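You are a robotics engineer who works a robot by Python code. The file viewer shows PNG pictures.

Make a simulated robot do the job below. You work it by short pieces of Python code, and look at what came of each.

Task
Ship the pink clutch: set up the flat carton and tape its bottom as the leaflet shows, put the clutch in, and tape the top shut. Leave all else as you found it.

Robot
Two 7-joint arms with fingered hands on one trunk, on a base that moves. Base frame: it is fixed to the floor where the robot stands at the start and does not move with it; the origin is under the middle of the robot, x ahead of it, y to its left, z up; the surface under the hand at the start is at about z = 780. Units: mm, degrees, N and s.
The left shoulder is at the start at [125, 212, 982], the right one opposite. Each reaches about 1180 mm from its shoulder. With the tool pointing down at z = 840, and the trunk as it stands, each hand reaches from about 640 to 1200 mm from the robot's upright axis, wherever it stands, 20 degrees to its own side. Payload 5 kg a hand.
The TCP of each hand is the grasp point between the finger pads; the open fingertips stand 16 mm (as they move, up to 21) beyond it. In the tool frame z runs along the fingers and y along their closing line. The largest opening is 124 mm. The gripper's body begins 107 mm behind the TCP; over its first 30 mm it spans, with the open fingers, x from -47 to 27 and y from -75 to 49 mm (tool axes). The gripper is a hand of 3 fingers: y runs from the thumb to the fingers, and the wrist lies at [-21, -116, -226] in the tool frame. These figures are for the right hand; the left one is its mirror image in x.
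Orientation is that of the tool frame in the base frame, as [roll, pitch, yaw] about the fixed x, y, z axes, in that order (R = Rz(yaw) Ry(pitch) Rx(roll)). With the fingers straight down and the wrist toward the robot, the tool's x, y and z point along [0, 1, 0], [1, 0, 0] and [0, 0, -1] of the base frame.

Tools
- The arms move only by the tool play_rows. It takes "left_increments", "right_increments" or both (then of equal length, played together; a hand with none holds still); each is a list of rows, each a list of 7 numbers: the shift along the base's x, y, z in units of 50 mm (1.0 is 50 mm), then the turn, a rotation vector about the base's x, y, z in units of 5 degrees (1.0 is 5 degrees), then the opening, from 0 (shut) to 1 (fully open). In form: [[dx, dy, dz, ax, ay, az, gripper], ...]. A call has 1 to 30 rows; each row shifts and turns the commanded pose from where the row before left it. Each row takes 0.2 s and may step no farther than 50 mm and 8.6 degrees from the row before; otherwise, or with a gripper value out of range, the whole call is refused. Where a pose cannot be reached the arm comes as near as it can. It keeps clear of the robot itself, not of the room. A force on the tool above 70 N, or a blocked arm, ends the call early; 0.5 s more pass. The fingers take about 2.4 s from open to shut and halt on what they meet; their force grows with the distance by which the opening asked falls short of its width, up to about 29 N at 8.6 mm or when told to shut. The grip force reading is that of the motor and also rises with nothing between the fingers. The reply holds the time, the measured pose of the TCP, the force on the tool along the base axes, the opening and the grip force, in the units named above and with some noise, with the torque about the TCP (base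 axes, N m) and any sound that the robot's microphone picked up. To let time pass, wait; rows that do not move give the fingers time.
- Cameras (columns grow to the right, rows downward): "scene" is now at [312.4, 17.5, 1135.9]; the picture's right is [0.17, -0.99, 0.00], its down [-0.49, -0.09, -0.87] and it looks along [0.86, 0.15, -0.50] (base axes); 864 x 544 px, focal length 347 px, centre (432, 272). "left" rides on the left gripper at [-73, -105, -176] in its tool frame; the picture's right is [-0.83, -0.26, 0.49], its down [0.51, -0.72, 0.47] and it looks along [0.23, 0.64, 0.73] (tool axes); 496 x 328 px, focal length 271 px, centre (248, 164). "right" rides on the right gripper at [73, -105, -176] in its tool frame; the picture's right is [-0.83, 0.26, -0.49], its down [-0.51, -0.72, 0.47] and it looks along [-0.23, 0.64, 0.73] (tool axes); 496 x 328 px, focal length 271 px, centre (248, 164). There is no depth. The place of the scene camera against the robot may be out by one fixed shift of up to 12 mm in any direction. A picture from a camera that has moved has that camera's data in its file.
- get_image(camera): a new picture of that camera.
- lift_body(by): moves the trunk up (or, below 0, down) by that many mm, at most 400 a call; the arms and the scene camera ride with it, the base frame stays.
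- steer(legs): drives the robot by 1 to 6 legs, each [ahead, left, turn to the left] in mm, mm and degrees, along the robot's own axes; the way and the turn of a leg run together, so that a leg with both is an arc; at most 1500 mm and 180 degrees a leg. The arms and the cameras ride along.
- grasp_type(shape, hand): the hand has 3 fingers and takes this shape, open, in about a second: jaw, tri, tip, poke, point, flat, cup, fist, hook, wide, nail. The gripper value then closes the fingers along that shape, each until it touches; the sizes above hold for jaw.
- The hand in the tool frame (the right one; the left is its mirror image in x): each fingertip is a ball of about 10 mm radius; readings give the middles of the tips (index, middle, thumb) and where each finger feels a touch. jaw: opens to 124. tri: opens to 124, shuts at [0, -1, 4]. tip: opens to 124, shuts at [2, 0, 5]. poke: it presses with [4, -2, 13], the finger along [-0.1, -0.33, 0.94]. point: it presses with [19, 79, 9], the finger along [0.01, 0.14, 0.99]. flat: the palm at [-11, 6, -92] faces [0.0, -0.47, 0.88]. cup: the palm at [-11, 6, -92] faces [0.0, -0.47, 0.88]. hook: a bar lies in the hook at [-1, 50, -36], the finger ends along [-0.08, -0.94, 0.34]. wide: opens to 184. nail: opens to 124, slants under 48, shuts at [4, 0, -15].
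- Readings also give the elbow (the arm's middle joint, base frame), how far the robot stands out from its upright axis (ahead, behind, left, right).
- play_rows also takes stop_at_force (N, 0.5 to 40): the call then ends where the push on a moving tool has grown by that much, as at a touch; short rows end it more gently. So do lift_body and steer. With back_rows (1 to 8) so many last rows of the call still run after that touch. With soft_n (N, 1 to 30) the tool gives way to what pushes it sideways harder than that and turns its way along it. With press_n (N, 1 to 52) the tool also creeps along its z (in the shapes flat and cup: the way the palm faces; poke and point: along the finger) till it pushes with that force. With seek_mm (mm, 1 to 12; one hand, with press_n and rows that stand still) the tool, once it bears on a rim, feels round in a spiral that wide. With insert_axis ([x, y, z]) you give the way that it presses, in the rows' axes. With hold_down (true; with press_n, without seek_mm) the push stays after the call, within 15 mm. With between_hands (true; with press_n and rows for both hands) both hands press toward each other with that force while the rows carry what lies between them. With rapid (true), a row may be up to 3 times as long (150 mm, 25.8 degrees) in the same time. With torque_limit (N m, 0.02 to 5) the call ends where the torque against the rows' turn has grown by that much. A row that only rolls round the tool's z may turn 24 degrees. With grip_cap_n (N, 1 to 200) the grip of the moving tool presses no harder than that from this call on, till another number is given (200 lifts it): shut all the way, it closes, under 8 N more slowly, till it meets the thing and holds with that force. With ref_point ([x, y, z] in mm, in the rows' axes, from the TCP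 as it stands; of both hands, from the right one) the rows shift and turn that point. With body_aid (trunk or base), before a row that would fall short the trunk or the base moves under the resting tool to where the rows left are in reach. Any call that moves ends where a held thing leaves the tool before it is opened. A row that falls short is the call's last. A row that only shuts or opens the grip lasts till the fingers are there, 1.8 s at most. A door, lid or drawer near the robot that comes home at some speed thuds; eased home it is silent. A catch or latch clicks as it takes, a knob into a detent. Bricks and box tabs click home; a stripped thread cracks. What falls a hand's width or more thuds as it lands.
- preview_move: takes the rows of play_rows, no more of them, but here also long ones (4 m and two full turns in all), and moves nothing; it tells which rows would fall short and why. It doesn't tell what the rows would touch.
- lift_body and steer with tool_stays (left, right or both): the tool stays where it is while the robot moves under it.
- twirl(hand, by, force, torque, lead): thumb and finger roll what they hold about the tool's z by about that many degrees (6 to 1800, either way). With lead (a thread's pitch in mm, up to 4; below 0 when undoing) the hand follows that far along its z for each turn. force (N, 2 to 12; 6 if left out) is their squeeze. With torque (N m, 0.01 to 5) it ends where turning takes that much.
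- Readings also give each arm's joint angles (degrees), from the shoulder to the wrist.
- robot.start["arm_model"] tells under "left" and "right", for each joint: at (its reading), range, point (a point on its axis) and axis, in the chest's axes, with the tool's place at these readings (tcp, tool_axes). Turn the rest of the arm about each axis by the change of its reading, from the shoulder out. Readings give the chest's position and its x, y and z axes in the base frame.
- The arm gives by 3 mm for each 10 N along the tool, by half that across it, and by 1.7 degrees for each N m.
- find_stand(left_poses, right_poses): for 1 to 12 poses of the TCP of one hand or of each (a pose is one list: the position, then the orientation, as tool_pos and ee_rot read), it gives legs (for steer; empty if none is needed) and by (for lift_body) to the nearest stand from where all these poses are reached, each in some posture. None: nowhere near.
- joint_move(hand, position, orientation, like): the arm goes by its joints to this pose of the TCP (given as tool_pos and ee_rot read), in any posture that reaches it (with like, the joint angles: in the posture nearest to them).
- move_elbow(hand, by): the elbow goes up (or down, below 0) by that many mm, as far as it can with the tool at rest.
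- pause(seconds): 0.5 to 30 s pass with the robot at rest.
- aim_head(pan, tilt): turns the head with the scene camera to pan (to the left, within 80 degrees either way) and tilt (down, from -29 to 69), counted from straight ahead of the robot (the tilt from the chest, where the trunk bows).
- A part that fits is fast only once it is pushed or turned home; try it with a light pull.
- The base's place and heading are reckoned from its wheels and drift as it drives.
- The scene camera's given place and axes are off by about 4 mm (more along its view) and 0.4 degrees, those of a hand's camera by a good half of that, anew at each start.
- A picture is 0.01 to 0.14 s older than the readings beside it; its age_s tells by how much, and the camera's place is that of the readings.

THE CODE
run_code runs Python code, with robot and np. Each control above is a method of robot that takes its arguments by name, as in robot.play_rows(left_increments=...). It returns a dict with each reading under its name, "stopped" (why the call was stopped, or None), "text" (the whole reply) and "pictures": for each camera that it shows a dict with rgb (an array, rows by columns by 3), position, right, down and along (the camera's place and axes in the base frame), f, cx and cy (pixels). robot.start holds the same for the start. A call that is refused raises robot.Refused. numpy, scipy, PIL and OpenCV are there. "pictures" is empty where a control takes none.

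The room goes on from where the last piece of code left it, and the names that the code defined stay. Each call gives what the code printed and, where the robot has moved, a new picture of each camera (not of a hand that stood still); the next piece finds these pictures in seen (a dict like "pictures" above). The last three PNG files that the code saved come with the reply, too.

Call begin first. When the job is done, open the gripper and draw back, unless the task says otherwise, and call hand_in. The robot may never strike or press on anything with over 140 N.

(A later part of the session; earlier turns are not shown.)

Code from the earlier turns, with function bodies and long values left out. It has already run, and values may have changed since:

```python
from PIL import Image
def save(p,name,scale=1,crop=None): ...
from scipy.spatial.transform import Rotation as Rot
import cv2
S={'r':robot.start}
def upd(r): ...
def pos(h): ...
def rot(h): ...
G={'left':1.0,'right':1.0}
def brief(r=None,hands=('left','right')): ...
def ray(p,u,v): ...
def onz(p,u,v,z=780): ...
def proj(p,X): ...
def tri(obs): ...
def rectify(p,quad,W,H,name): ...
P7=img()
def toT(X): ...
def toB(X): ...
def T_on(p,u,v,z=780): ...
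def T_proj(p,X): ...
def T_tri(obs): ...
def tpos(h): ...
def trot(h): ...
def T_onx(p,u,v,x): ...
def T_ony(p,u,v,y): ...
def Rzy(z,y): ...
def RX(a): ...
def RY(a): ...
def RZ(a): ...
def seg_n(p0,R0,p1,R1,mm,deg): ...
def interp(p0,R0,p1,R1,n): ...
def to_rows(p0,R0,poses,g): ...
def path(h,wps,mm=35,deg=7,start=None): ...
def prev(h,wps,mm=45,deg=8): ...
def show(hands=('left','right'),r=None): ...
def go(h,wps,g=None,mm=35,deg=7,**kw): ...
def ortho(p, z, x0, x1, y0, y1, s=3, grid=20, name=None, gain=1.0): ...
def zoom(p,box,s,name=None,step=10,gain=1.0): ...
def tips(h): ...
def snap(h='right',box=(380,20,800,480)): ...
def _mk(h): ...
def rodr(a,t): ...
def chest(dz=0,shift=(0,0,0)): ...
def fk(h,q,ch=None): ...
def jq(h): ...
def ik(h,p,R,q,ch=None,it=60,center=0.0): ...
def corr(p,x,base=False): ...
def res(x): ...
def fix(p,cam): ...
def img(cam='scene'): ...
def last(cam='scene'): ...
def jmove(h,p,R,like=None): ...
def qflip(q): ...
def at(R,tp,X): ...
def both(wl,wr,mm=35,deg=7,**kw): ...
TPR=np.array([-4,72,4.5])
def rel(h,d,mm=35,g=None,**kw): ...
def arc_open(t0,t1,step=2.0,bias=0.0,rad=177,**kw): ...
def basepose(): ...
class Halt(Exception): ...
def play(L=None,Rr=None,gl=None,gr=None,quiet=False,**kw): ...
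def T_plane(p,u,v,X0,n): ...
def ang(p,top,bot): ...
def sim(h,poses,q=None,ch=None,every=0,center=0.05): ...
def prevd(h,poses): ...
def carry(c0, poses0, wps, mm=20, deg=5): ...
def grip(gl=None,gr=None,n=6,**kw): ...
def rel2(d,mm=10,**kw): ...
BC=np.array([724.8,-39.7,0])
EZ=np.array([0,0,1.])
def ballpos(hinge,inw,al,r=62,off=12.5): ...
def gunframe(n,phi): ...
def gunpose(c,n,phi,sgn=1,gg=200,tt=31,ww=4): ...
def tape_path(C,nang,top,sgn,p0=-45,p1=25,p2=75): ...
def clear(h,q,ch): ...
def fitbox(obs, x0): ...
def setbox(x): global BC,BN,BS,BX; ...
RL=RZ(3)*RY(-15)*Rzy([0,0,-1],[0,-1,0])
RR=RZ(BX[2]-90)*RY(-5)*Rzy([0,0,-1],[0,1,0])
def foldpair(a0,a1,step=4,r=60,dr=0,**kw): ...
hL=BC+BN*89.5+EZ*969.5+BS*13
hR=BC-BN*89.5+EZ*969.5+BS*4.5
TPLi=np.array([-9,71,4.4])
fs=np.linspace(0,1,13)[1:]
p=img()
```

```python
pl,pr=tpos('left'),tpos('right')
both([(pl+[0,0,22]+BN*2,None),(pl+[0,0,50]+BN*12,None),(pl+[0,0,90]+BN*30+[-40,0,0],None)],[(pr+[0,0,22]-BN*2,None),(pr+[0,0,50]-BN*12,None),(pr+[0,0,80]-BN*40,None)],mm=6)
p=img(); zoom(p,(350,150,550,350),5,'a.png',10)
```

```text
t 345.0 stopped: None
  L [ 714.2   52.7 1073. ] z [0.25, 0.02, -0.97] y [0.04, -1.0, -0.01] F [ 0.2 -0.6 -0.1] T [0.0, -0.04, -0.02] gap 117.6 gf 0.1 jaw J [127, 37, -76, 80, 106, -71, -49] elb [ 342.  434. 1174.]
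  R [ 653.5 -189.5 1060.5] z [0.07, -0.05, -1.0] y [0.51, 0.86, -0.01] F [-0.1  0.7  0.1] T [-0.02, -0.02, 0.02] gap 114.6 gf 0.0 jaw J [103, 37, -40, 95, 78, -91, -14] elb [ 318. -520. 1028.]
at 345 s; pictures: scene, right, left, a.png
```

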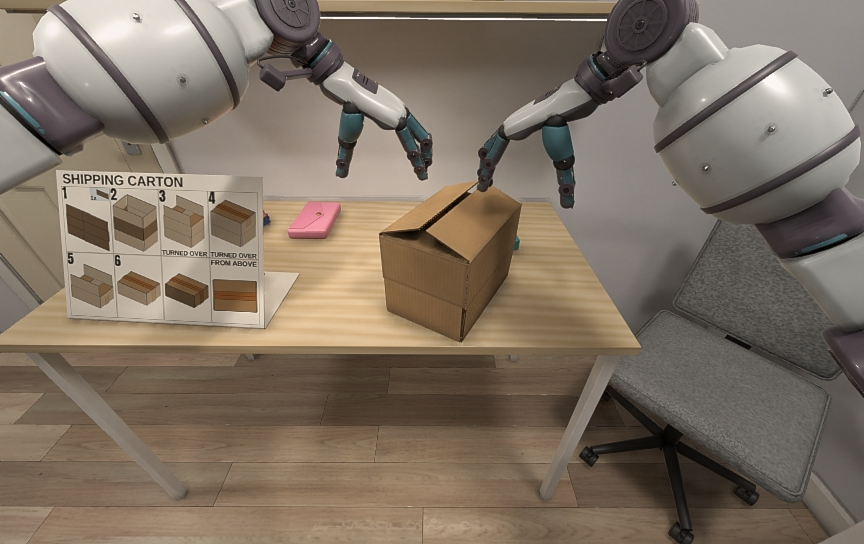

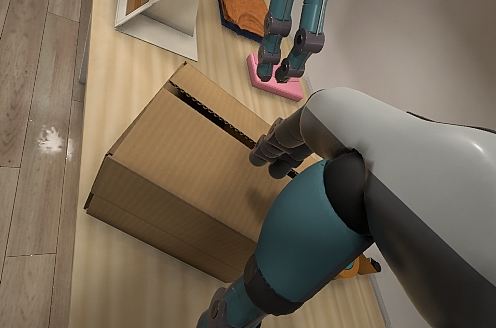

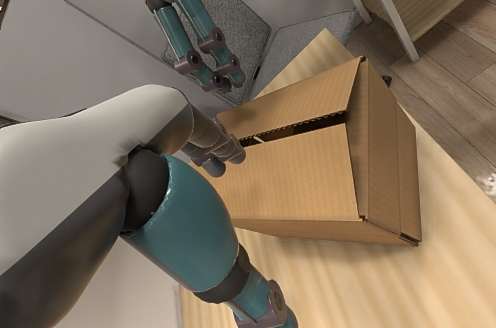

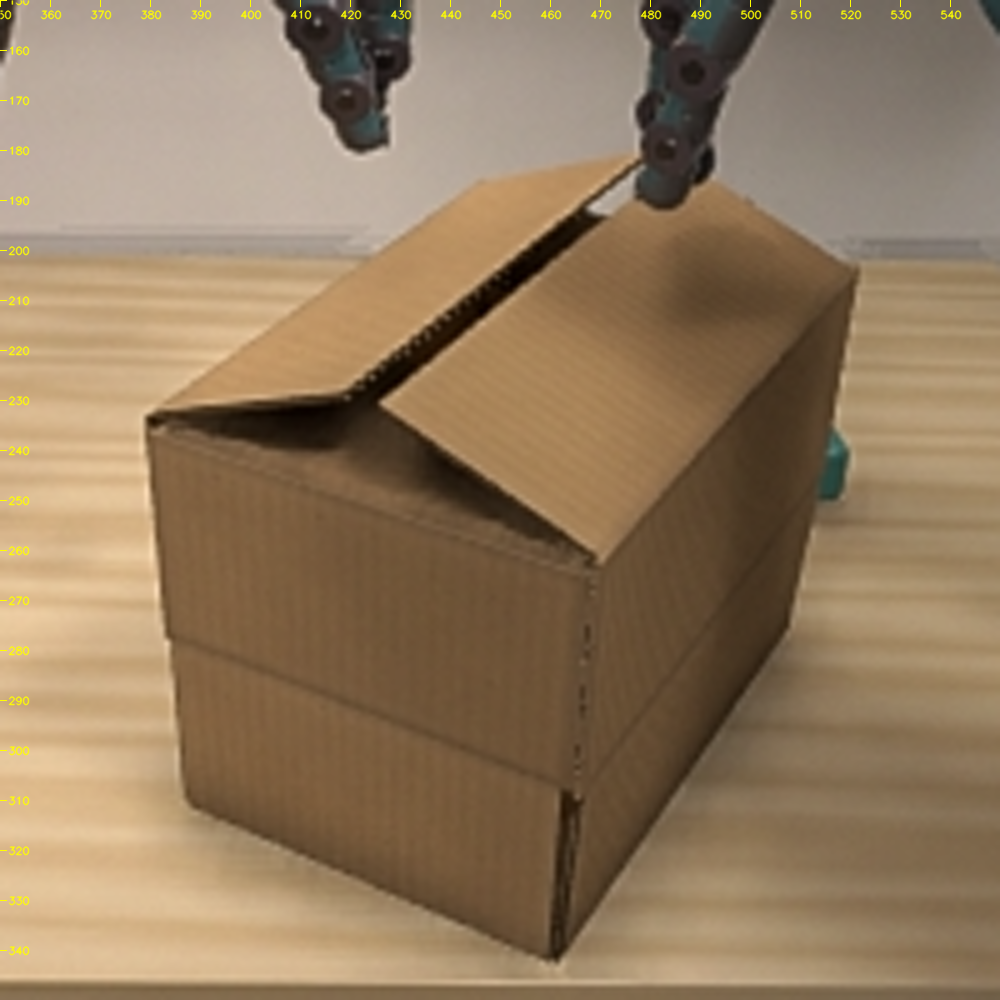

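```python
GG=np.array([-0.991,-0.131,0]);GT=np.array([-0.131,0.991,0])
Rpick=Rot.from_rotvec(GT*np.radians(-8))*Rzy([0,0,-1],GT); print(Rpick.as_matrix())
both([([520,170,1090],None)],[([620,-340,1030],None)],mm=30,quiet=True)
go('right',[([640,-340,960],RZ(-15)*Rpick)],quiet=True)
r=upd(robot.steer(legs=[[190,0,0]])); show(); print(basepose())
wp=[([900,-300,930],Rpick),([981,-244,900],Rpick),([981,-244,811],Rpick)]
sim('right',path('right',wp),every=3)
prevd('right',path('right',wp))
```

```text
[[-1.  -0.1  0.1]
 [-0.1  1.   0. ]
 [-0.1  0.  -1. ]]
t 353.4 stopped: None
  L [ 711.5  167.2 1087.3] z [0.26, 0.02, -0.97] y [0.04, -1.0, -0.01] F [-0.2  0.7  0.3] T [0.0, -0.01, -0.02] gap 117.6 gf 0.1 jaw J [126, 63, -72, 112, 111, -71, -42] elb [ 380.  582. 1168.]
  R [ 833.2 -342.7  958.9] z [0.14, -0.02, -0.99] y [0.13, 0.99, 0.0] F [-0.3 -0.3 -0.5] T [0.0, 0.02, 0.01] gap 114.6 gf 0.1 jaw J [91, 47, -34, 89, 92, -90, -54] elb [ 433. -590.  988.]
(array([ 39.9, -40. ]), -0.1)
0 [ 94.  44. -38.  83.  93. -91. -60.] err 0 0 elb [ 455. -571.  996.] wr [ 839. -444. 1175.]
3 [102.  34. -47.  65.  95. -92. -75.] err 0 0 elb [ 520. -502. 1022.] wr [ 932. -397. 1146.]
6 [105.  26. -52.  50.  94. -88. -83.] err 0 0 elb [ 555. -440. 1030.] wr [ 986. -360. 1097.]
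8 [102.  26. -53.  48.  94. -85. -86.] err 0 0 elb [ 550. -435. 1007.] wr [ 986. -360. 1037.]
right ['every row is in reach']
at 354 s; pictures: scene, right, left
```

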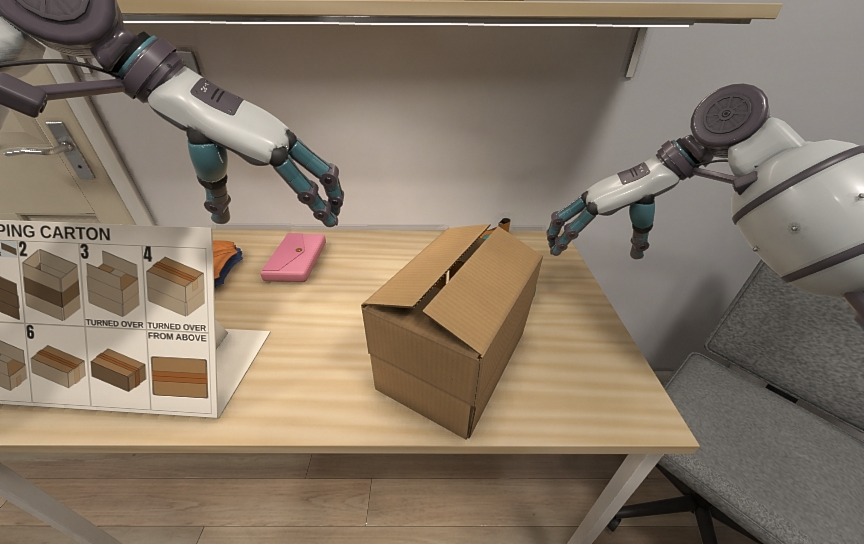

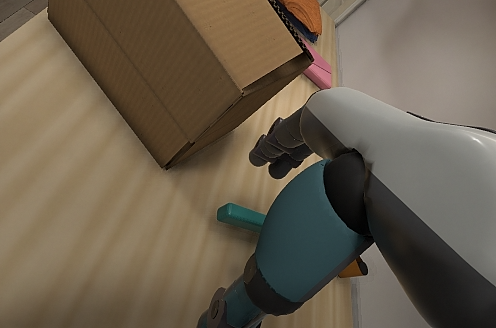

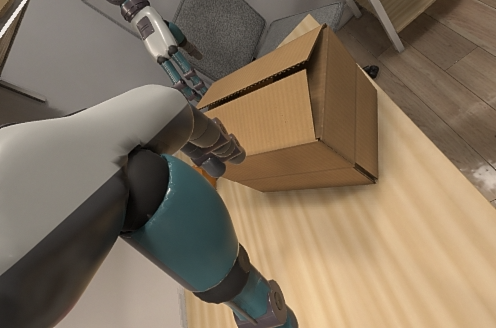

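```python
Rpick=Rzy([0,0,-1],GT)
go('right',[([900,-300,930],Rpick),([975,-245,880],Rpick)],g=0.45,mm=25)
pR=img('right')
def gun_wire(c,g,t,w):
    c=np.array(c,float);P=lambda a,b,d:c+a*g+b*t+d*w;L=[]
    for d in(-14,14):
        L.append([P(168,21,d),P(298,21,d),P(298,41,d),P(168,41,d),P(168,21,d)])
    for d in(-24,24):
        L.append([P(109.6+53.5*np.cos(a),59.9+53.5*np.sin(a),d) for a in np.linspace(0,2*np.pi,40)])
        L.append([P(12*np.cos(a),12*np.sin(a),d) for a in np.linspace(0,2*np.pi,20)])
    L.append([P(14.8,25.2,-24),P(14.8,25.2,24)])
    return L
def overlay(p,lines,box,s,name=None,gain=1.0,col=(0,255,0)):
    im=zoom(p,box,s,None,20,gain)
    for l in lines:
        uv=np.array([(T_proj(p,X)-box[:2])*s for X in l]).astype(np.int32); cv2.polylines(im,[uv],False,col,1,cv2.LINE_AA)
    if name: Image.fromarray(im).save(name)
    return im
GUN0=np.array([1183,-249,807.])
overlay(pR,gun_wire(GUN0,GG,GT,EZ),(60,60,460,328),3,'a.png',1.4)
```

```text
t 358.5 stopped: None
  R [ 977.6 -245.2  875.8] z [0.0, 0.0, -1.0] y [-0.13, 0.99, 0.0] F [0.4 0.3 0.9] T [-0.02, 0.04, 0.0] gap 55.5 gf 0.1 jaw J [107, 20, -44, 39, 87, -98, -83] elb [ 575. -395. 1039.]
at 359 s; pictures: scene, right, a.png
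```

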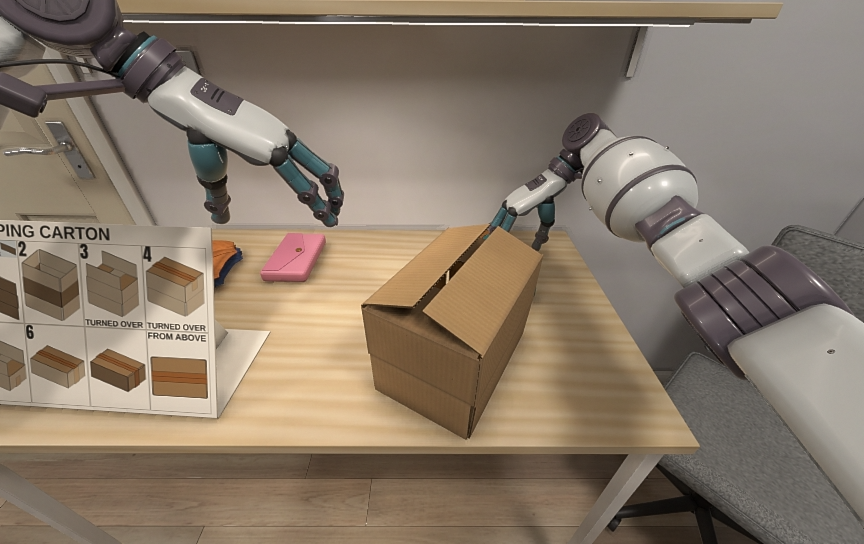

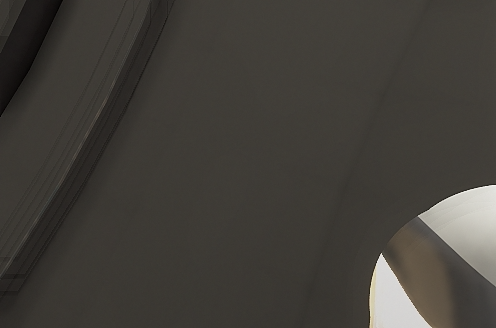

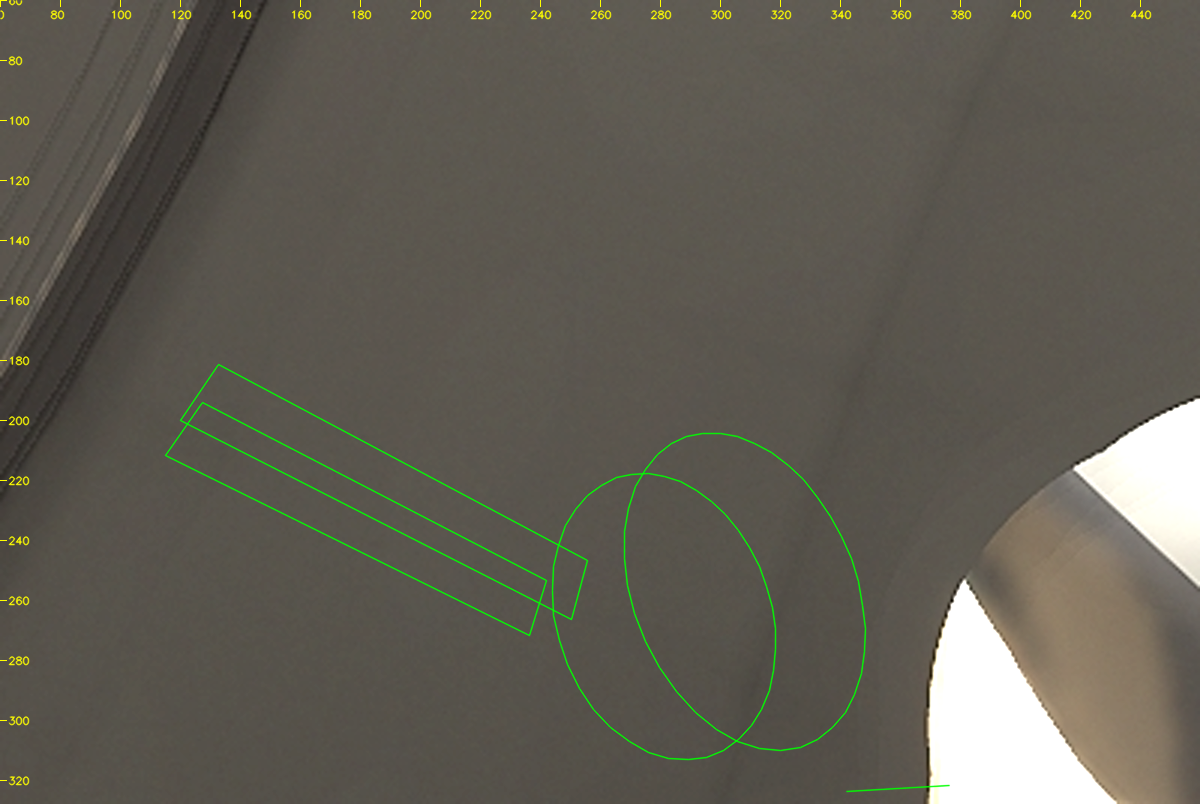

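```python
p=img()
print(T_on(p,299,250,815),T_on(p,697,447,780),T_on(p,218,417,780))
P7f=fix(P7,'scene');print(T_on(P7f,302,299,815),T_on(P7f,846,526,780),T_on(P7f,173,484,780))
def cam_pose(h,C,target,pix,yhint):
    # tool pose putting the hand camera at C with target at pixel pix
    sg=1 if h=='right' else -1
    cp=np.array([73*sg,-105,-176.]);cr=np.array([-0.83,0.26*sg,-0.49*sg]);cd=np.array([-0.51*sg,-0.72,0.47]);ca=np.array([-0.23*sg,0.64,0.73])
    d=ca+cr*(pix[0]-248)/271+cd*(pix[1]-164)/271;d/=np.linalg.norm(d)
    D=np.array(target,float)-C;D/=np.linalg.norm(D)
    R=Rzy(D,yhint)*Rzy(d,[0,1,0]).inv()
    return (np.array(C,float)-R.apply(cp),R)
pv=cam_pose('left',np.array([880,90,1090.]),[1020,-230,820],(340,110),[0.3,-0.3,1]);print(pv[0],pv[1].as_matrix().T)
sim('left',path('left',[pv]),every=3)
```

```text
[1039.7  299.2  815. ] [ 557.4 -440.7  780. ] [601.2 300.1 780. ]
[1040.6  303.5  815. ] [ 559.9 -441.1  780. ] [600.1 302.2 780. ]
[1022.4   14.5  943.9] [[ 0.9  0.5  0.1]
 [ 0.5 -0.8  0.2]
 [ 0.2 -0.1 -1. ]]
0 [124.  60. -72. 109. 109. -69. -40.] err 0 0 elb [ 401.  571. 1160.] wr [ 697.  271. 1296.]
3 [119.  52. -72.  99. 103. -64. -35.] err 0 0 elb [ 458.  526. 1133.] wr [ 773.  238. 1251.]
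6 [115.  42. -71.  87.  98. -60. -32.] err 0 0 elb [ 508.  469. 1105.] wr [ 849.  203. 1204.]
9 [113.  32. -69.  71.  94. -57. -31.] err 0 0 elb [ 552.  396. 1080.] wr [ 923.  167. 1158.]
10 [112.  28. -68.  65.  94. -55. -32.] err 0 0 elb [ 565.  367. 1073.] wr [ 947.  154. 1143.]
at 361 s; pictures: none, as the robot has not moved
```

```python
go('right',[([974,-247.5,845],Rpick)],mm=15,quiet=True)
go('right',[([974,-247.5,810],Rpick)],mm=4,stop_at_force=4)
grip(None,0,n=4,grip_cap_n=200); print(S['r']['right_fingertips'])
```

```text
t 366.5 stopped: None
  R [ 974.6 -245.5  810.3] z [-0.0, -0.0, -1.0] y [-0.13, 0.99, -0.0] F [-0.2  0.3 -0.1] T [0.02, 0.02, 0.02] gap 55.5 gf 0.1 jaw J [103, 20, -46, 37, 86, -94, -86] elb [ 572. -392. 1016.]
t 369.5 stopped: None
  R [ 974.7 -245.7  809.8] z [-0.0, -0.0, -1.0] y [-0.14, 0.99, 0.0] F [-0.4  1.1  0.7] T [0.05, 0.01, 0.0] gap 16.4 gf 29.0 jaw J [104, 20, -46, 36, 86, -94, -87] elb [ 570. -390. 1016.]
   > left_mean force: [-0.25, -0.02, -0.02]
   > right_mean force: [0.03, -0.1, 0.04]
   > right_touch: [[9.4, 9.0, 3.8], [-14.8, 9.3, 4.0], [0.7, -13.3, 3.0]]
[[8.6, 15.4, 4.0], [-15.0, 16.9, 3.4], [1.7, -20.4, 2.8]]
at 370 s; pictures: scene, right
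```

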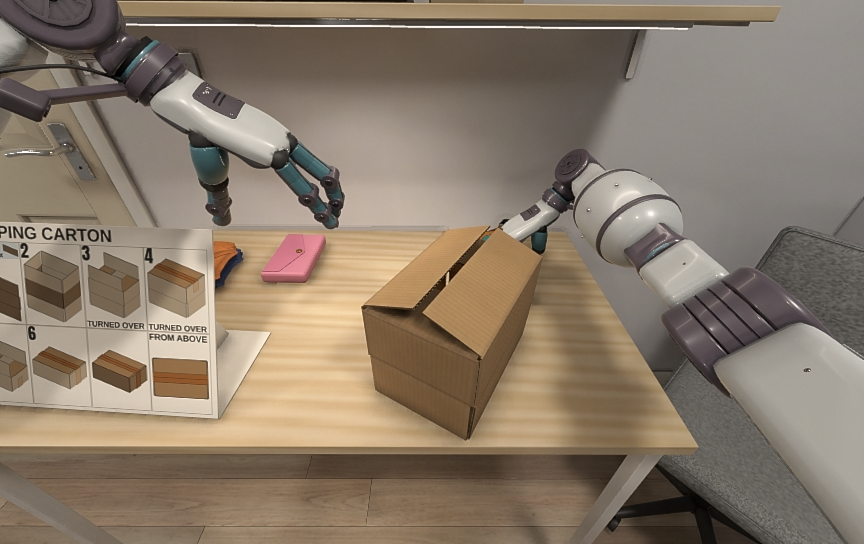

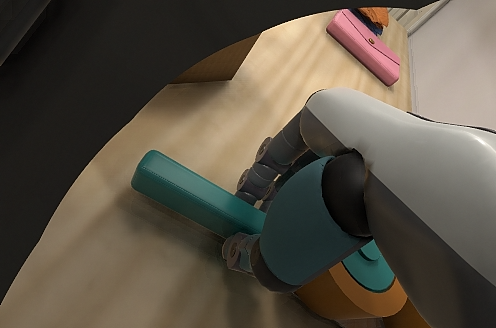

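```python
pR0=img('right'); TCP_pick=(tpos('right'),trot('right'))
rel('right',[0,0,20],mm=2.5,quiet=True); upd(robot.pause(seconds=1.5)); show(['right'])
pR1=img('right')
Image.fromarray(np.hstack([zoom(pR0,(110,120,430,328),2.3,None,20,1.3),zoom(pR1,(110,120,430,328),2.3,None,20,1.3)])).save('a.png')
```

```text
t 375.0 stopped: None
  R [ 974.1 -245.7  830.7] z [-0.01, -0.0, -1.0] y [-0.13, 0.99, -0.0] F [ 0.2 -0.  -3.4] T [-0.11, 0.11, 0.0] gap 15.9 gf 29.2 jaw J [105, 20, -45, 37, 86, -96, -85] elb [ 573. -389. 1026.]
   > left_mean force: [-0.07, -0.12, 0.1]
   > right_mean force: [-0.04, -0.02, -3.16]
   > right_touch: [[9.5, 9.9, 4.4], [-14.6, 9.5, 4.2], [1.3, -12.4, 2.9]]
at 375 s; pictures: scene, right, a.png
```

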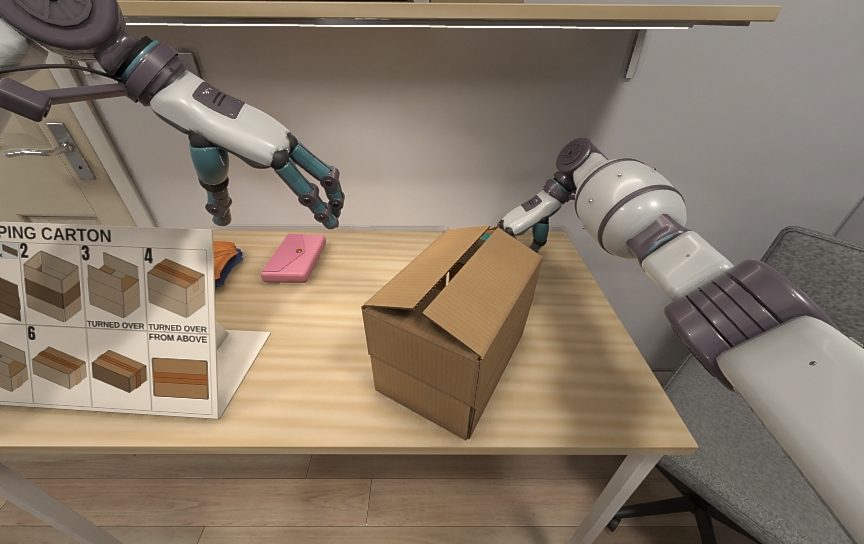

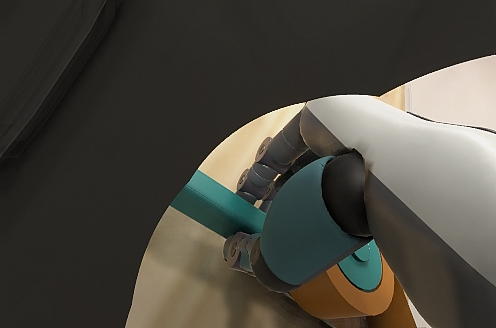

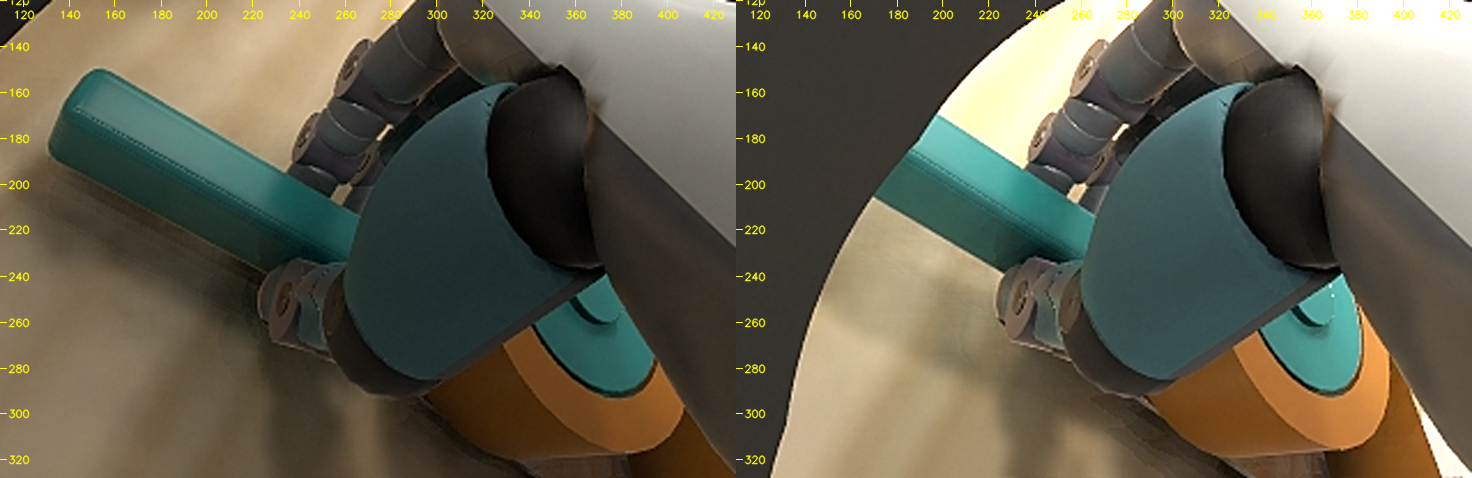

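```python
rel('right',[0,0,-20.5],mm=2.5)
upd(robot.aim_head(pan=22,tilt=18))
Rv=RZ(-8)*Rzy([0,0,-1],[0,-1,0])
go('left',[([640,130,1120],Rv)],quiet=True)
upd(robot.grasp_type(shape='hook',hand='left')); G['left']=1
ims=[]
for g in (1,0.6,0.3,0):
    grip(g,None,n=3,quiet=True); r=S['r']; print(g,r['left_fingertips'],r['left_finger_gap'],r['left_grip_force'])
    p=img(); im=zoom(p,(310,60,570,230),2.6,None,0,1.3)
    for y in range(-40,101,20):
        for z in range(-120,21,20):
            u,v=(T_proj(p,tpos('left')+trot('left').apply([-9,y,z]))-[310,60])*2.6; cv2.circle(im,(int(u),int(v)),3 if(y==0 and z==0) else 1,(255,0,0) if (y==0 or z==0) else (255,255,0),-1)
    ims.append(im)
Image.fromarray(np.vstack([np.hstack(ims[:2]),np.hstack(ims[2:])])).save('a.png')
```

```text
t 379.2 stopped: None
  R [ 977.  -244.2  811.8] z [-0.0, -0.0, -1.0] y [-0.14, 0.99, -0.0] F [-1.   0.4 -1.1] T [-0.01, -0.06, 0.07] gap 16.7 gf 28.8 jaw J [104, 19, -45, 36, 86, -95, -87] elb [ 571. -389. 1018.]
   > right_touch: [[9.4, 9.6, 3.9], [-14.5, 7.2, 2.4], [2.1, -13.3, 2.7]]
1 [[-12.1, 41.7, -20.5], [14.0, 47.6, -12.0], [-61.7, 59.4, -51.0]] 40.0 0.2
0.6 [[-11.3, 17.6, -34.9], [14.3, 20.7, -29.5], [-61.1, 60.9, -50.9]] 23.7 0.0
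0.3 [[-10.7, 9.6, -48.3], [14.1, 9.8, -45.7], [-62.4, 58.7, -51.2]] 12.1 0.2
0 [[-11.1, 3.6, -68.6], [13.5, 3.5, -67.1], [-50.6, 64.9, -53.9]] 0.0 20.0
at 389 s; pictures: scene, right, left, a.png
```

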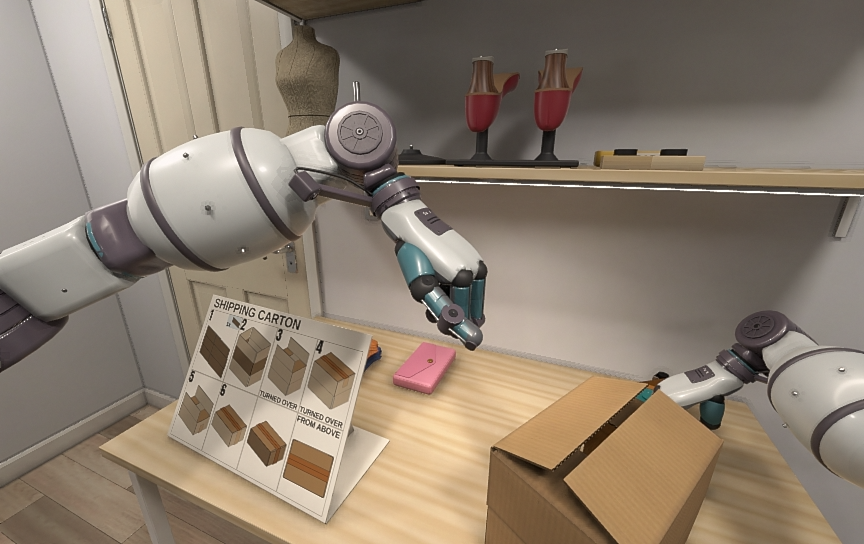

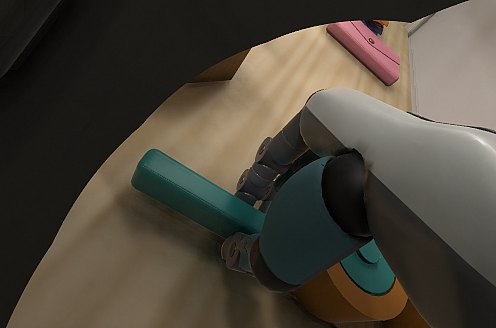

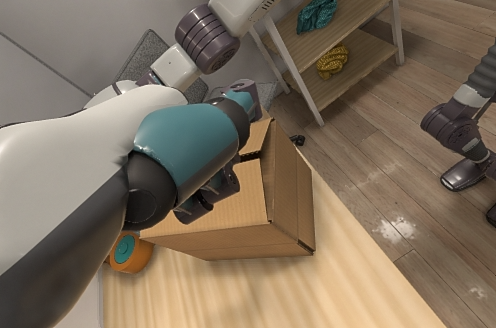

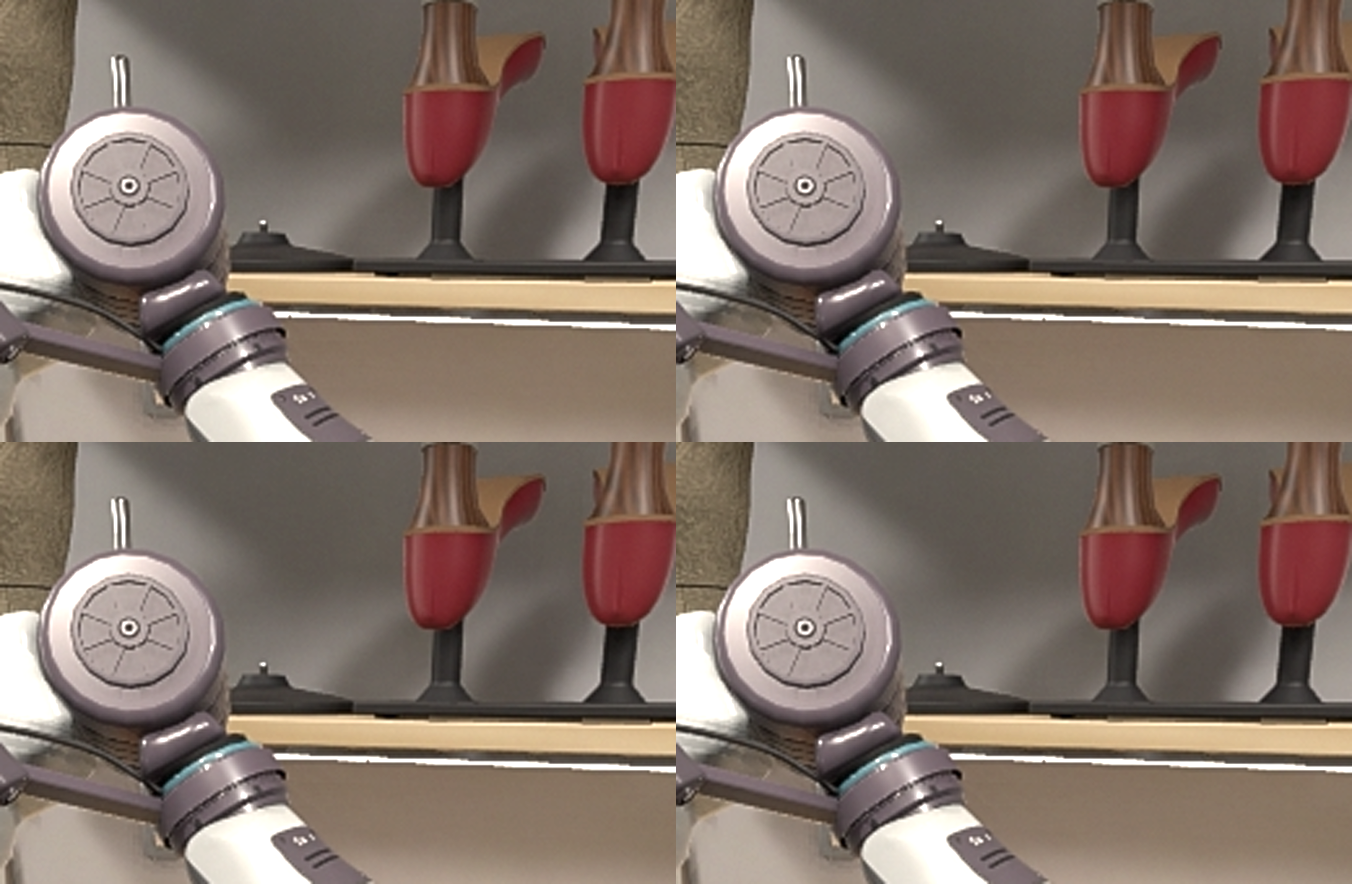

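```python
p=img(); Cc=toT(p['position']); X=np.array([640,110,1130.]); d=X+[0,0,50]-Cc; d/=np.linalg.norm(d)
yv=np.cross(d,EZ); yv/=np.linalg.norm(yv); Rv=Rzy(np.cross(d,yv),yv)
go('left',[(X,Rv)],quiet=True)
def handview(h,xp,s=3.6):
    p=img(); c=T_proj(p,tpos(h)+trot(h).apply([0,10,-60])).astype(int); box=(c[0]-85,c[1]-70,c[0]+85,c[1]+70); im=zoom(p,box,s,None,0,1.3)
    for y in range(-60,101,20):
        for z in range(-120,21,20):
            u,v=(T_proj(p,tpos(h)+trot(h).apply([xp,y,z]))-box[:2])*s; cv2.circle(im,(int(u),int(v)),4 if(y==0 and z==0) else 2,(255,0,0) if (y==0 or z==0) else (255,255,0),-1)
    return im
ims=[]
for g in (0.25,1):
    grip(g,None,n=3,quiet=True); ims.append(handview('left',-9))
upd(robot.grasp_type(shape='cup',hand='left')); G['left']=1
for g in (1,0.6,0.3,0):
    grip(g,None,n=3,quiet=True); r=S['r']; print('cup',g,r['left_fingertips'],r['left_finger_gap'])
    if g in(1,0): ims.append(handview('left',-9))
Image.fromarray(np.vstack([np.hstack(ims[:2]),np.hstack(ims[2:])])).save('a.png')
upd(robot.grasp_type(shape='jaw',hand='left')); G['left']=1
```

```text
cup 1 [[-24.7, 122.2, -34.7], [13.9, 134.8, -28.9], [-66.7, 48.8, -43.4]] 59.4
cup 0.6 [[-23.1, 108.3, -18.9], [14.5, 117.1, -8.1], [-66.7, 48.8, -43.4]] 43.3
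cup 0.3 [[-21.2, 93.1, -9.0], [13.2, 104.5, -0.8], [-67.4, 50.0, -43.1]] 18.2
cup 0 [[-13.0, 30.1, -0.9], [14.1, 33.5, 8.5], [-67.5, 49.1, -43.2]] 0.3
at 403 s; pictures: scene, left, a.png
```

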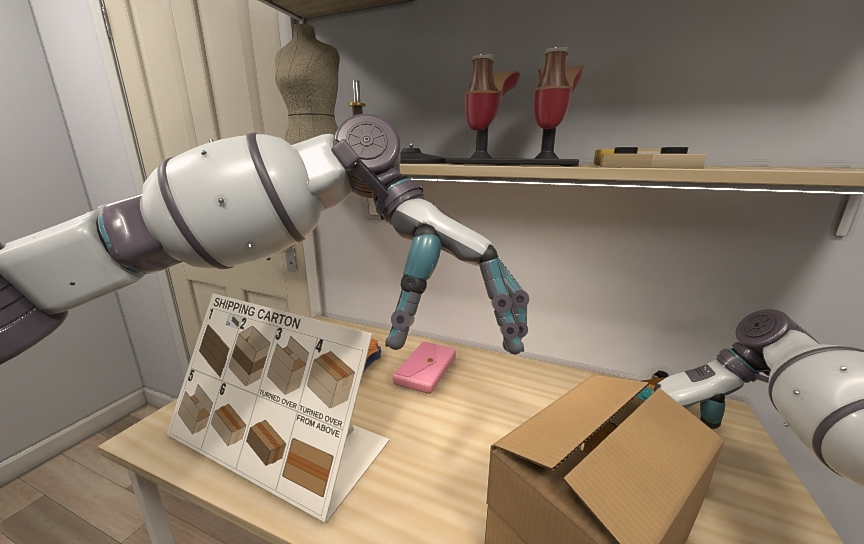

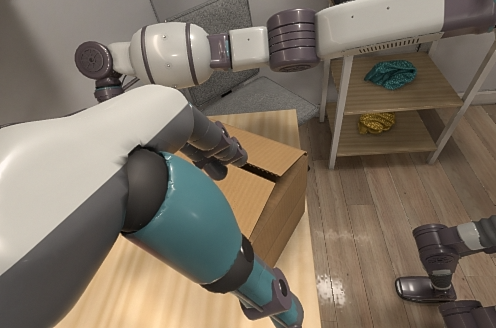

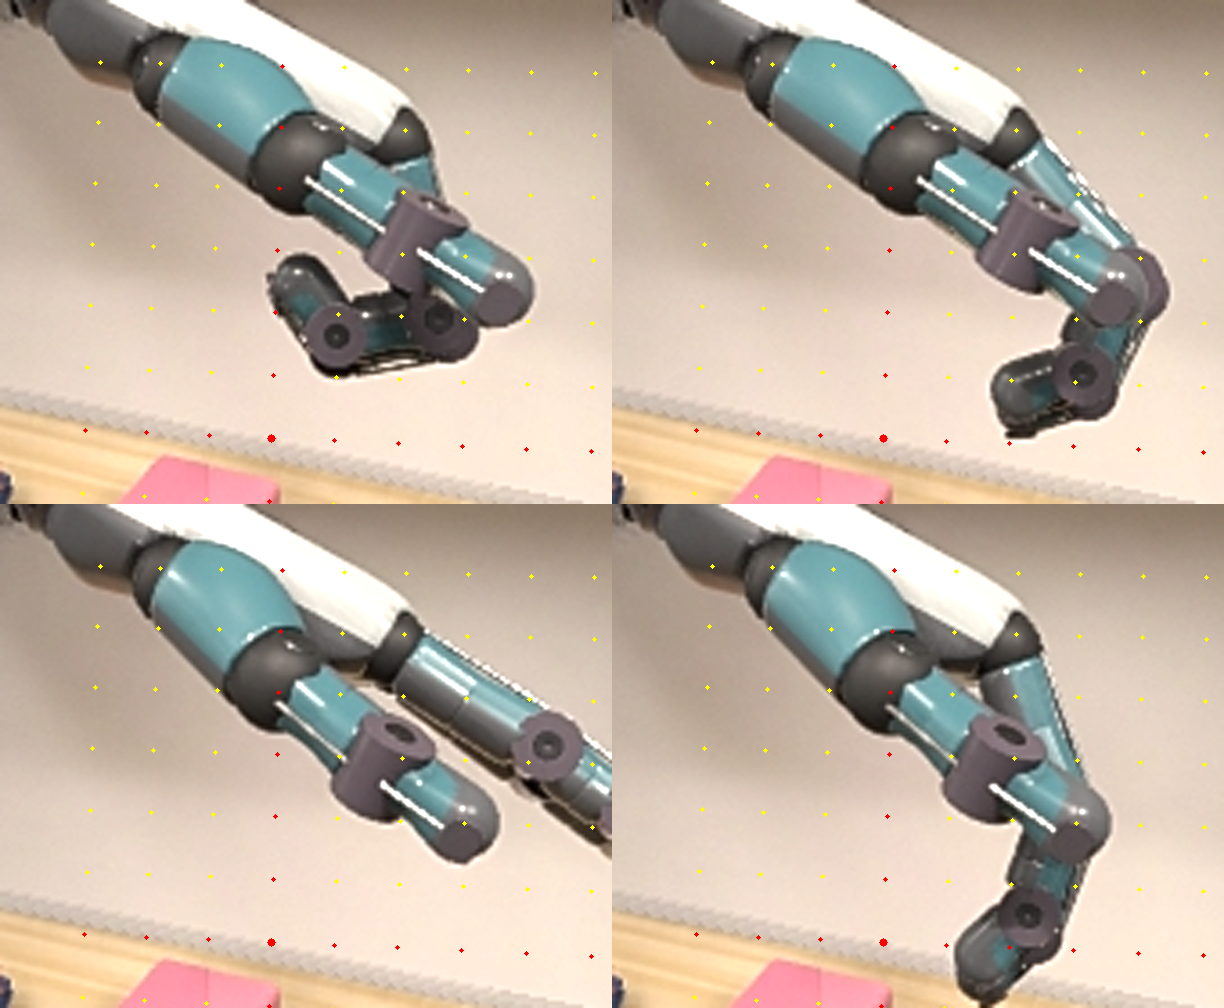

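```python
go('left',[([600,200,1110],RZ(10)*RY(-15)*Rzy([0,0,-1],[0,-1,0]))],quiet=True)
upd(robot.aim_head(pan=-25,tilt=38))
z0=tpos('right')[2]
go('right',[([960,-360,z0],RZ(-7)*Rpick)],mm=10,deg=2,quiet=True); show(['right'])
go('right',[([720,-362,z0],RZ(-7)*Rpick)],mm=15)
p=img(); zoom(p,(380,150,640,370),4,'a.png',20)
```

```text
t 409.4 stopped: None
  R [ 960.3 -361.9  811.5] z [0.0, 0.0, -1.0] y [-0.01, 1.0, 0.0] F [-0.2  0.1 -0.1] T [0.03, -0.01, 0.07] gap 16.0 gf 29.5 jaw J [102, 28, -44, 40, 88, -95, -86] elb [ 543. -459. 1011.]
   > right_touch: [[8.6, 7.8, 3.7], [-14.3, 8.8, 3.9], [0.8, -13.1, 2.8]]
t 413.2 stopped: None
  R [ 719.3 -362.3  810.6] z [0.0, -0.0, -1.0] y [-0.01, 1.0, -0.0] F [1.1 0.4 3.2] T [0.01, -0.03, -0.04] gap 15.7 gf 28.8 jaw J [74, 55, -34, 97, 98, -87, -62] elb [ 340. -633.  946.]
   > right_touch: [[8.4, 8.8, 4.6], [-13.4, 8.3, 3.1], [1.4, -14.1, 3.2]]
at 413 s; pictures: scene, right, left, a.png
```

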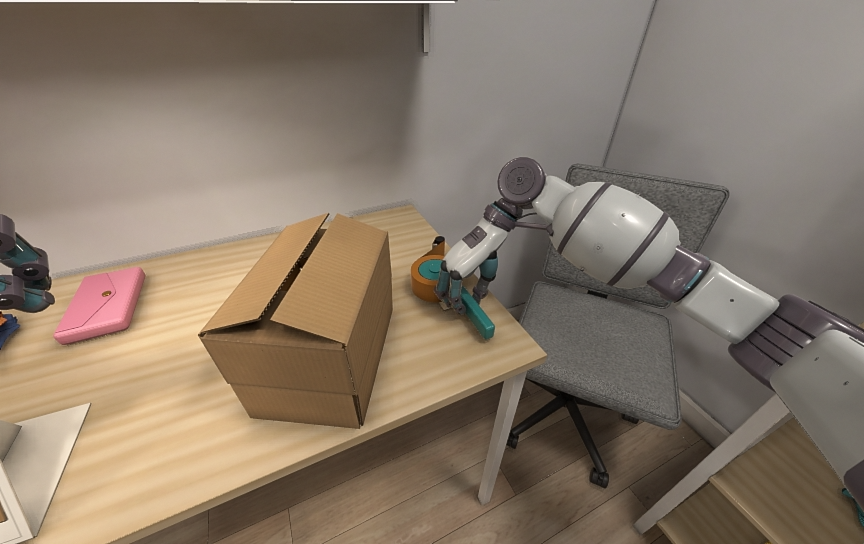

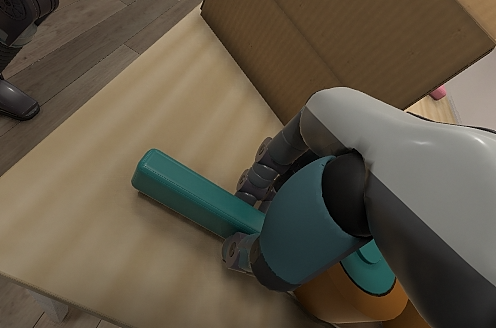

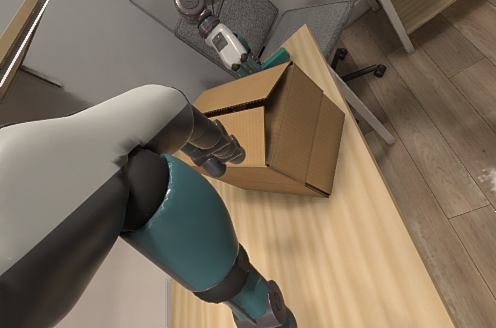

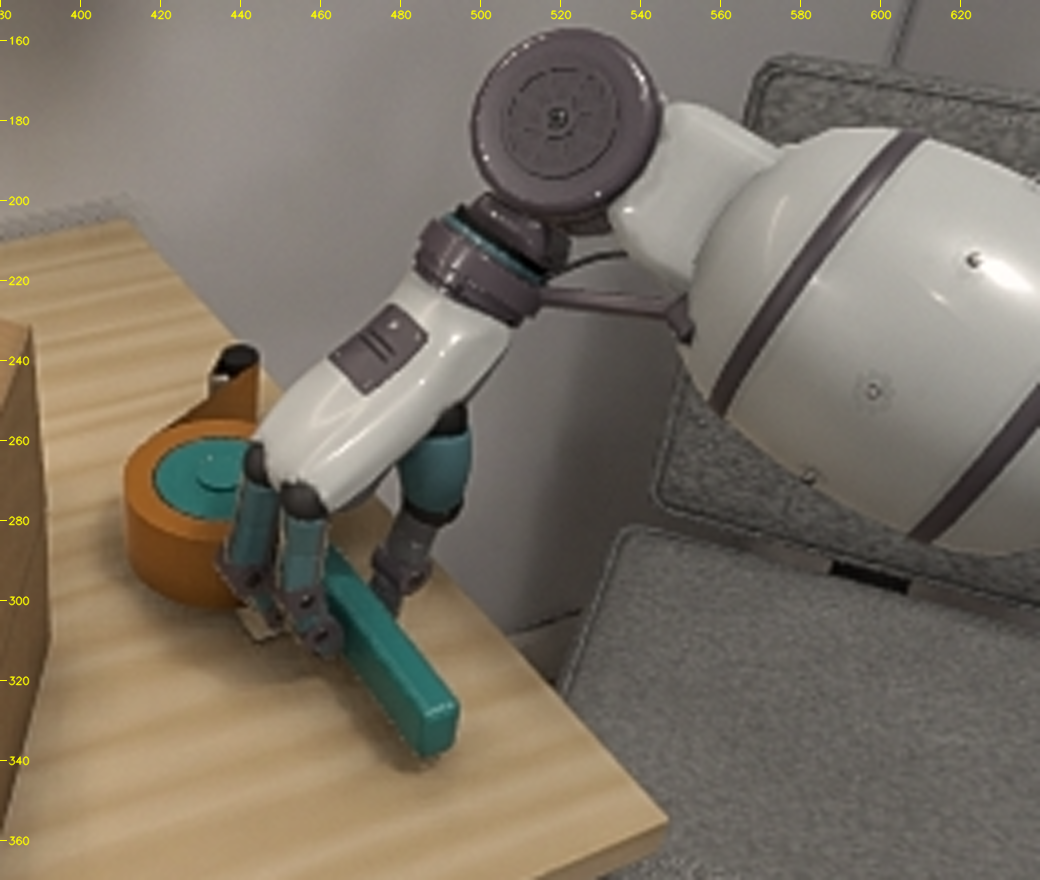

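```python
def meanFT(h,n=6):
    F=[];Tq=[]
    for i in range(n):
        r=upd(robot.pause(seconds=0.5));F.append(r[h+'_mean force']);Tq.append(r[h+'_torque'])
    return toT(np.mean(F,0)),toT(np.mean(Tq,0))
ims=[]
for dz in (10,12,20):
    rel('right',[0,0,dz],mm=3,quiet=True);F,Tq=meanFT('right',4);print(tpos('right')[2],F,np.round(Tq,3).tolist(),S['r']['right_fingertips'],S['r']['right_touch'])
    ims.append(zoom(img(),(395,210,515,350),3.5,None,20))
Image.fromarray(np.hstack(ims)).save('a.png')
```

```text
819.6 [ 0.1 -0.  -2.8] [-0.124, 0.08, 0.017] [[8.4, 15.1, 4.0], [-14.2, 14.9, 3.7], [2.0, -20.9, 2.7]] [[9.9, 8.5, 3.9], [-13.5, 8.3, 3.8], [1.7, -13.0, 3.5]]
831.8 [-0.   0.1 -3.4] [-0.113, 0.208, 0.028] [[6.8, 16.1, 4.7], [-15.1, 14.5, 3.0], [1.2, -19.9, 2.5]] [[7.7, 8.7, 4.4], [-14.3, 8.2, 3.9], [-0.2, -13.1, 4.3]]
852.2 [-0.3 -0.1 -3.4] [-0.088, 0.203, -0.015] [[7.7, 15.9, 5.2], [-15.1, 14.5, 3.0], [0.9, -20.5, 2.8]] [[9.2, 9.4, 3.5], [-15.4, 9.0, 3.4], [-0.4, -12.9, 3.9]]
at 424 s; pictures: scene, right, a.png
```

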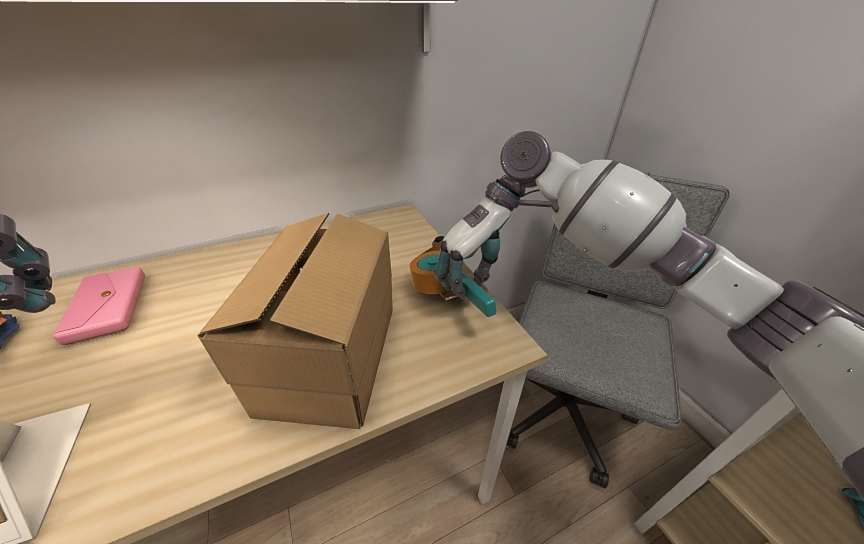

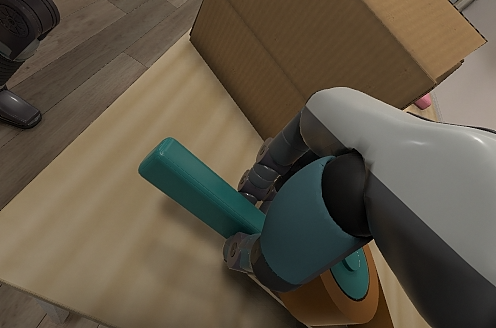

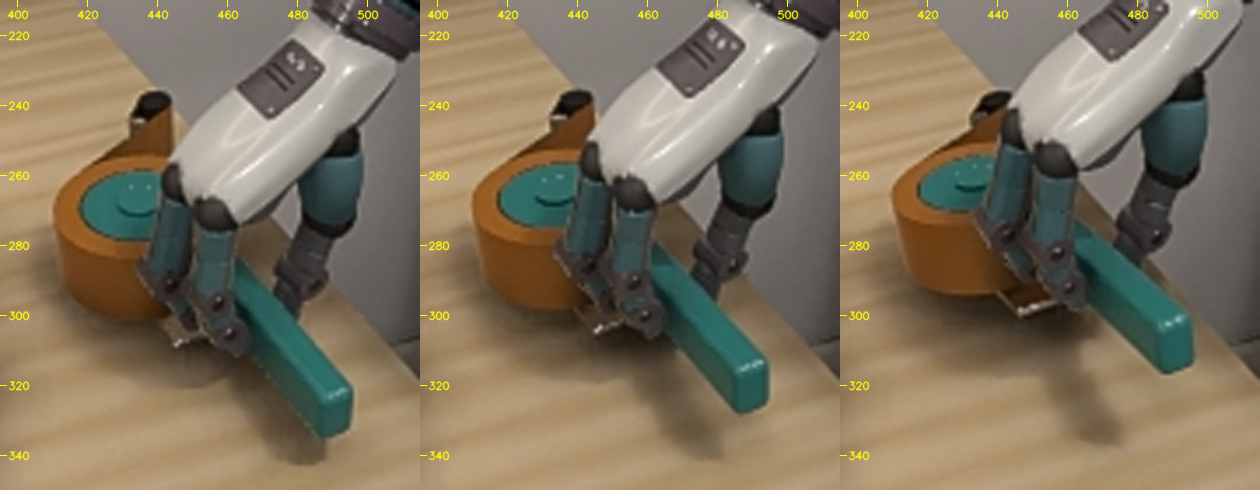

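```python
rel('right',[0,0,-30],mm=4,quiet=True); rel('right',[0,0,-14],mm=1.5,stop_at_force=6)
upd(robot.pause(seconds=1)); show(['right'])
```

```text
t 427.9 stopped: None
  R [ 719.6 -361.2  810.6] z [-0.0, 0.01, -1.0] y [-0.01, 1.0, 0.01] F [-1.  -0.3  2.2] T [0.09, -0.21, -0.02] gap 15.9 gf 29.0 jaw J [74, 55, -34, 97, 99, -87, -62] elb [ 338. -635.  943.]
   > right_touch: [[8.0, 9.2, 5.4], [-14.2, 8.7, 2.3], [0.0, -14.6, 3.4]]
t 428.9 stopped: None
  R [ 719.5 -361.2  810.6] z [-0.0, 0.01, -1.0] y [-0.01, 1.0, 0.01] F [-1.1 -1.   2.8] T [0.13, -0.22, -0.01] gap 15.8 gf 29.1 jaw J [74, 55, -34, 97, 99, -87, -62] elb [ 338. -635.  943.]
   > left_mean force: [0.06, 0.4, 0.01]
   > right_mean force: [-0.94, -0.42, 2.81]
   > right_touch: [[7.9, 8.8, 5.7], [-13.6, 8.0, 2.6], [-0.6, -14.0, 3.3]]
at 429 s; pictures: scene, right
```

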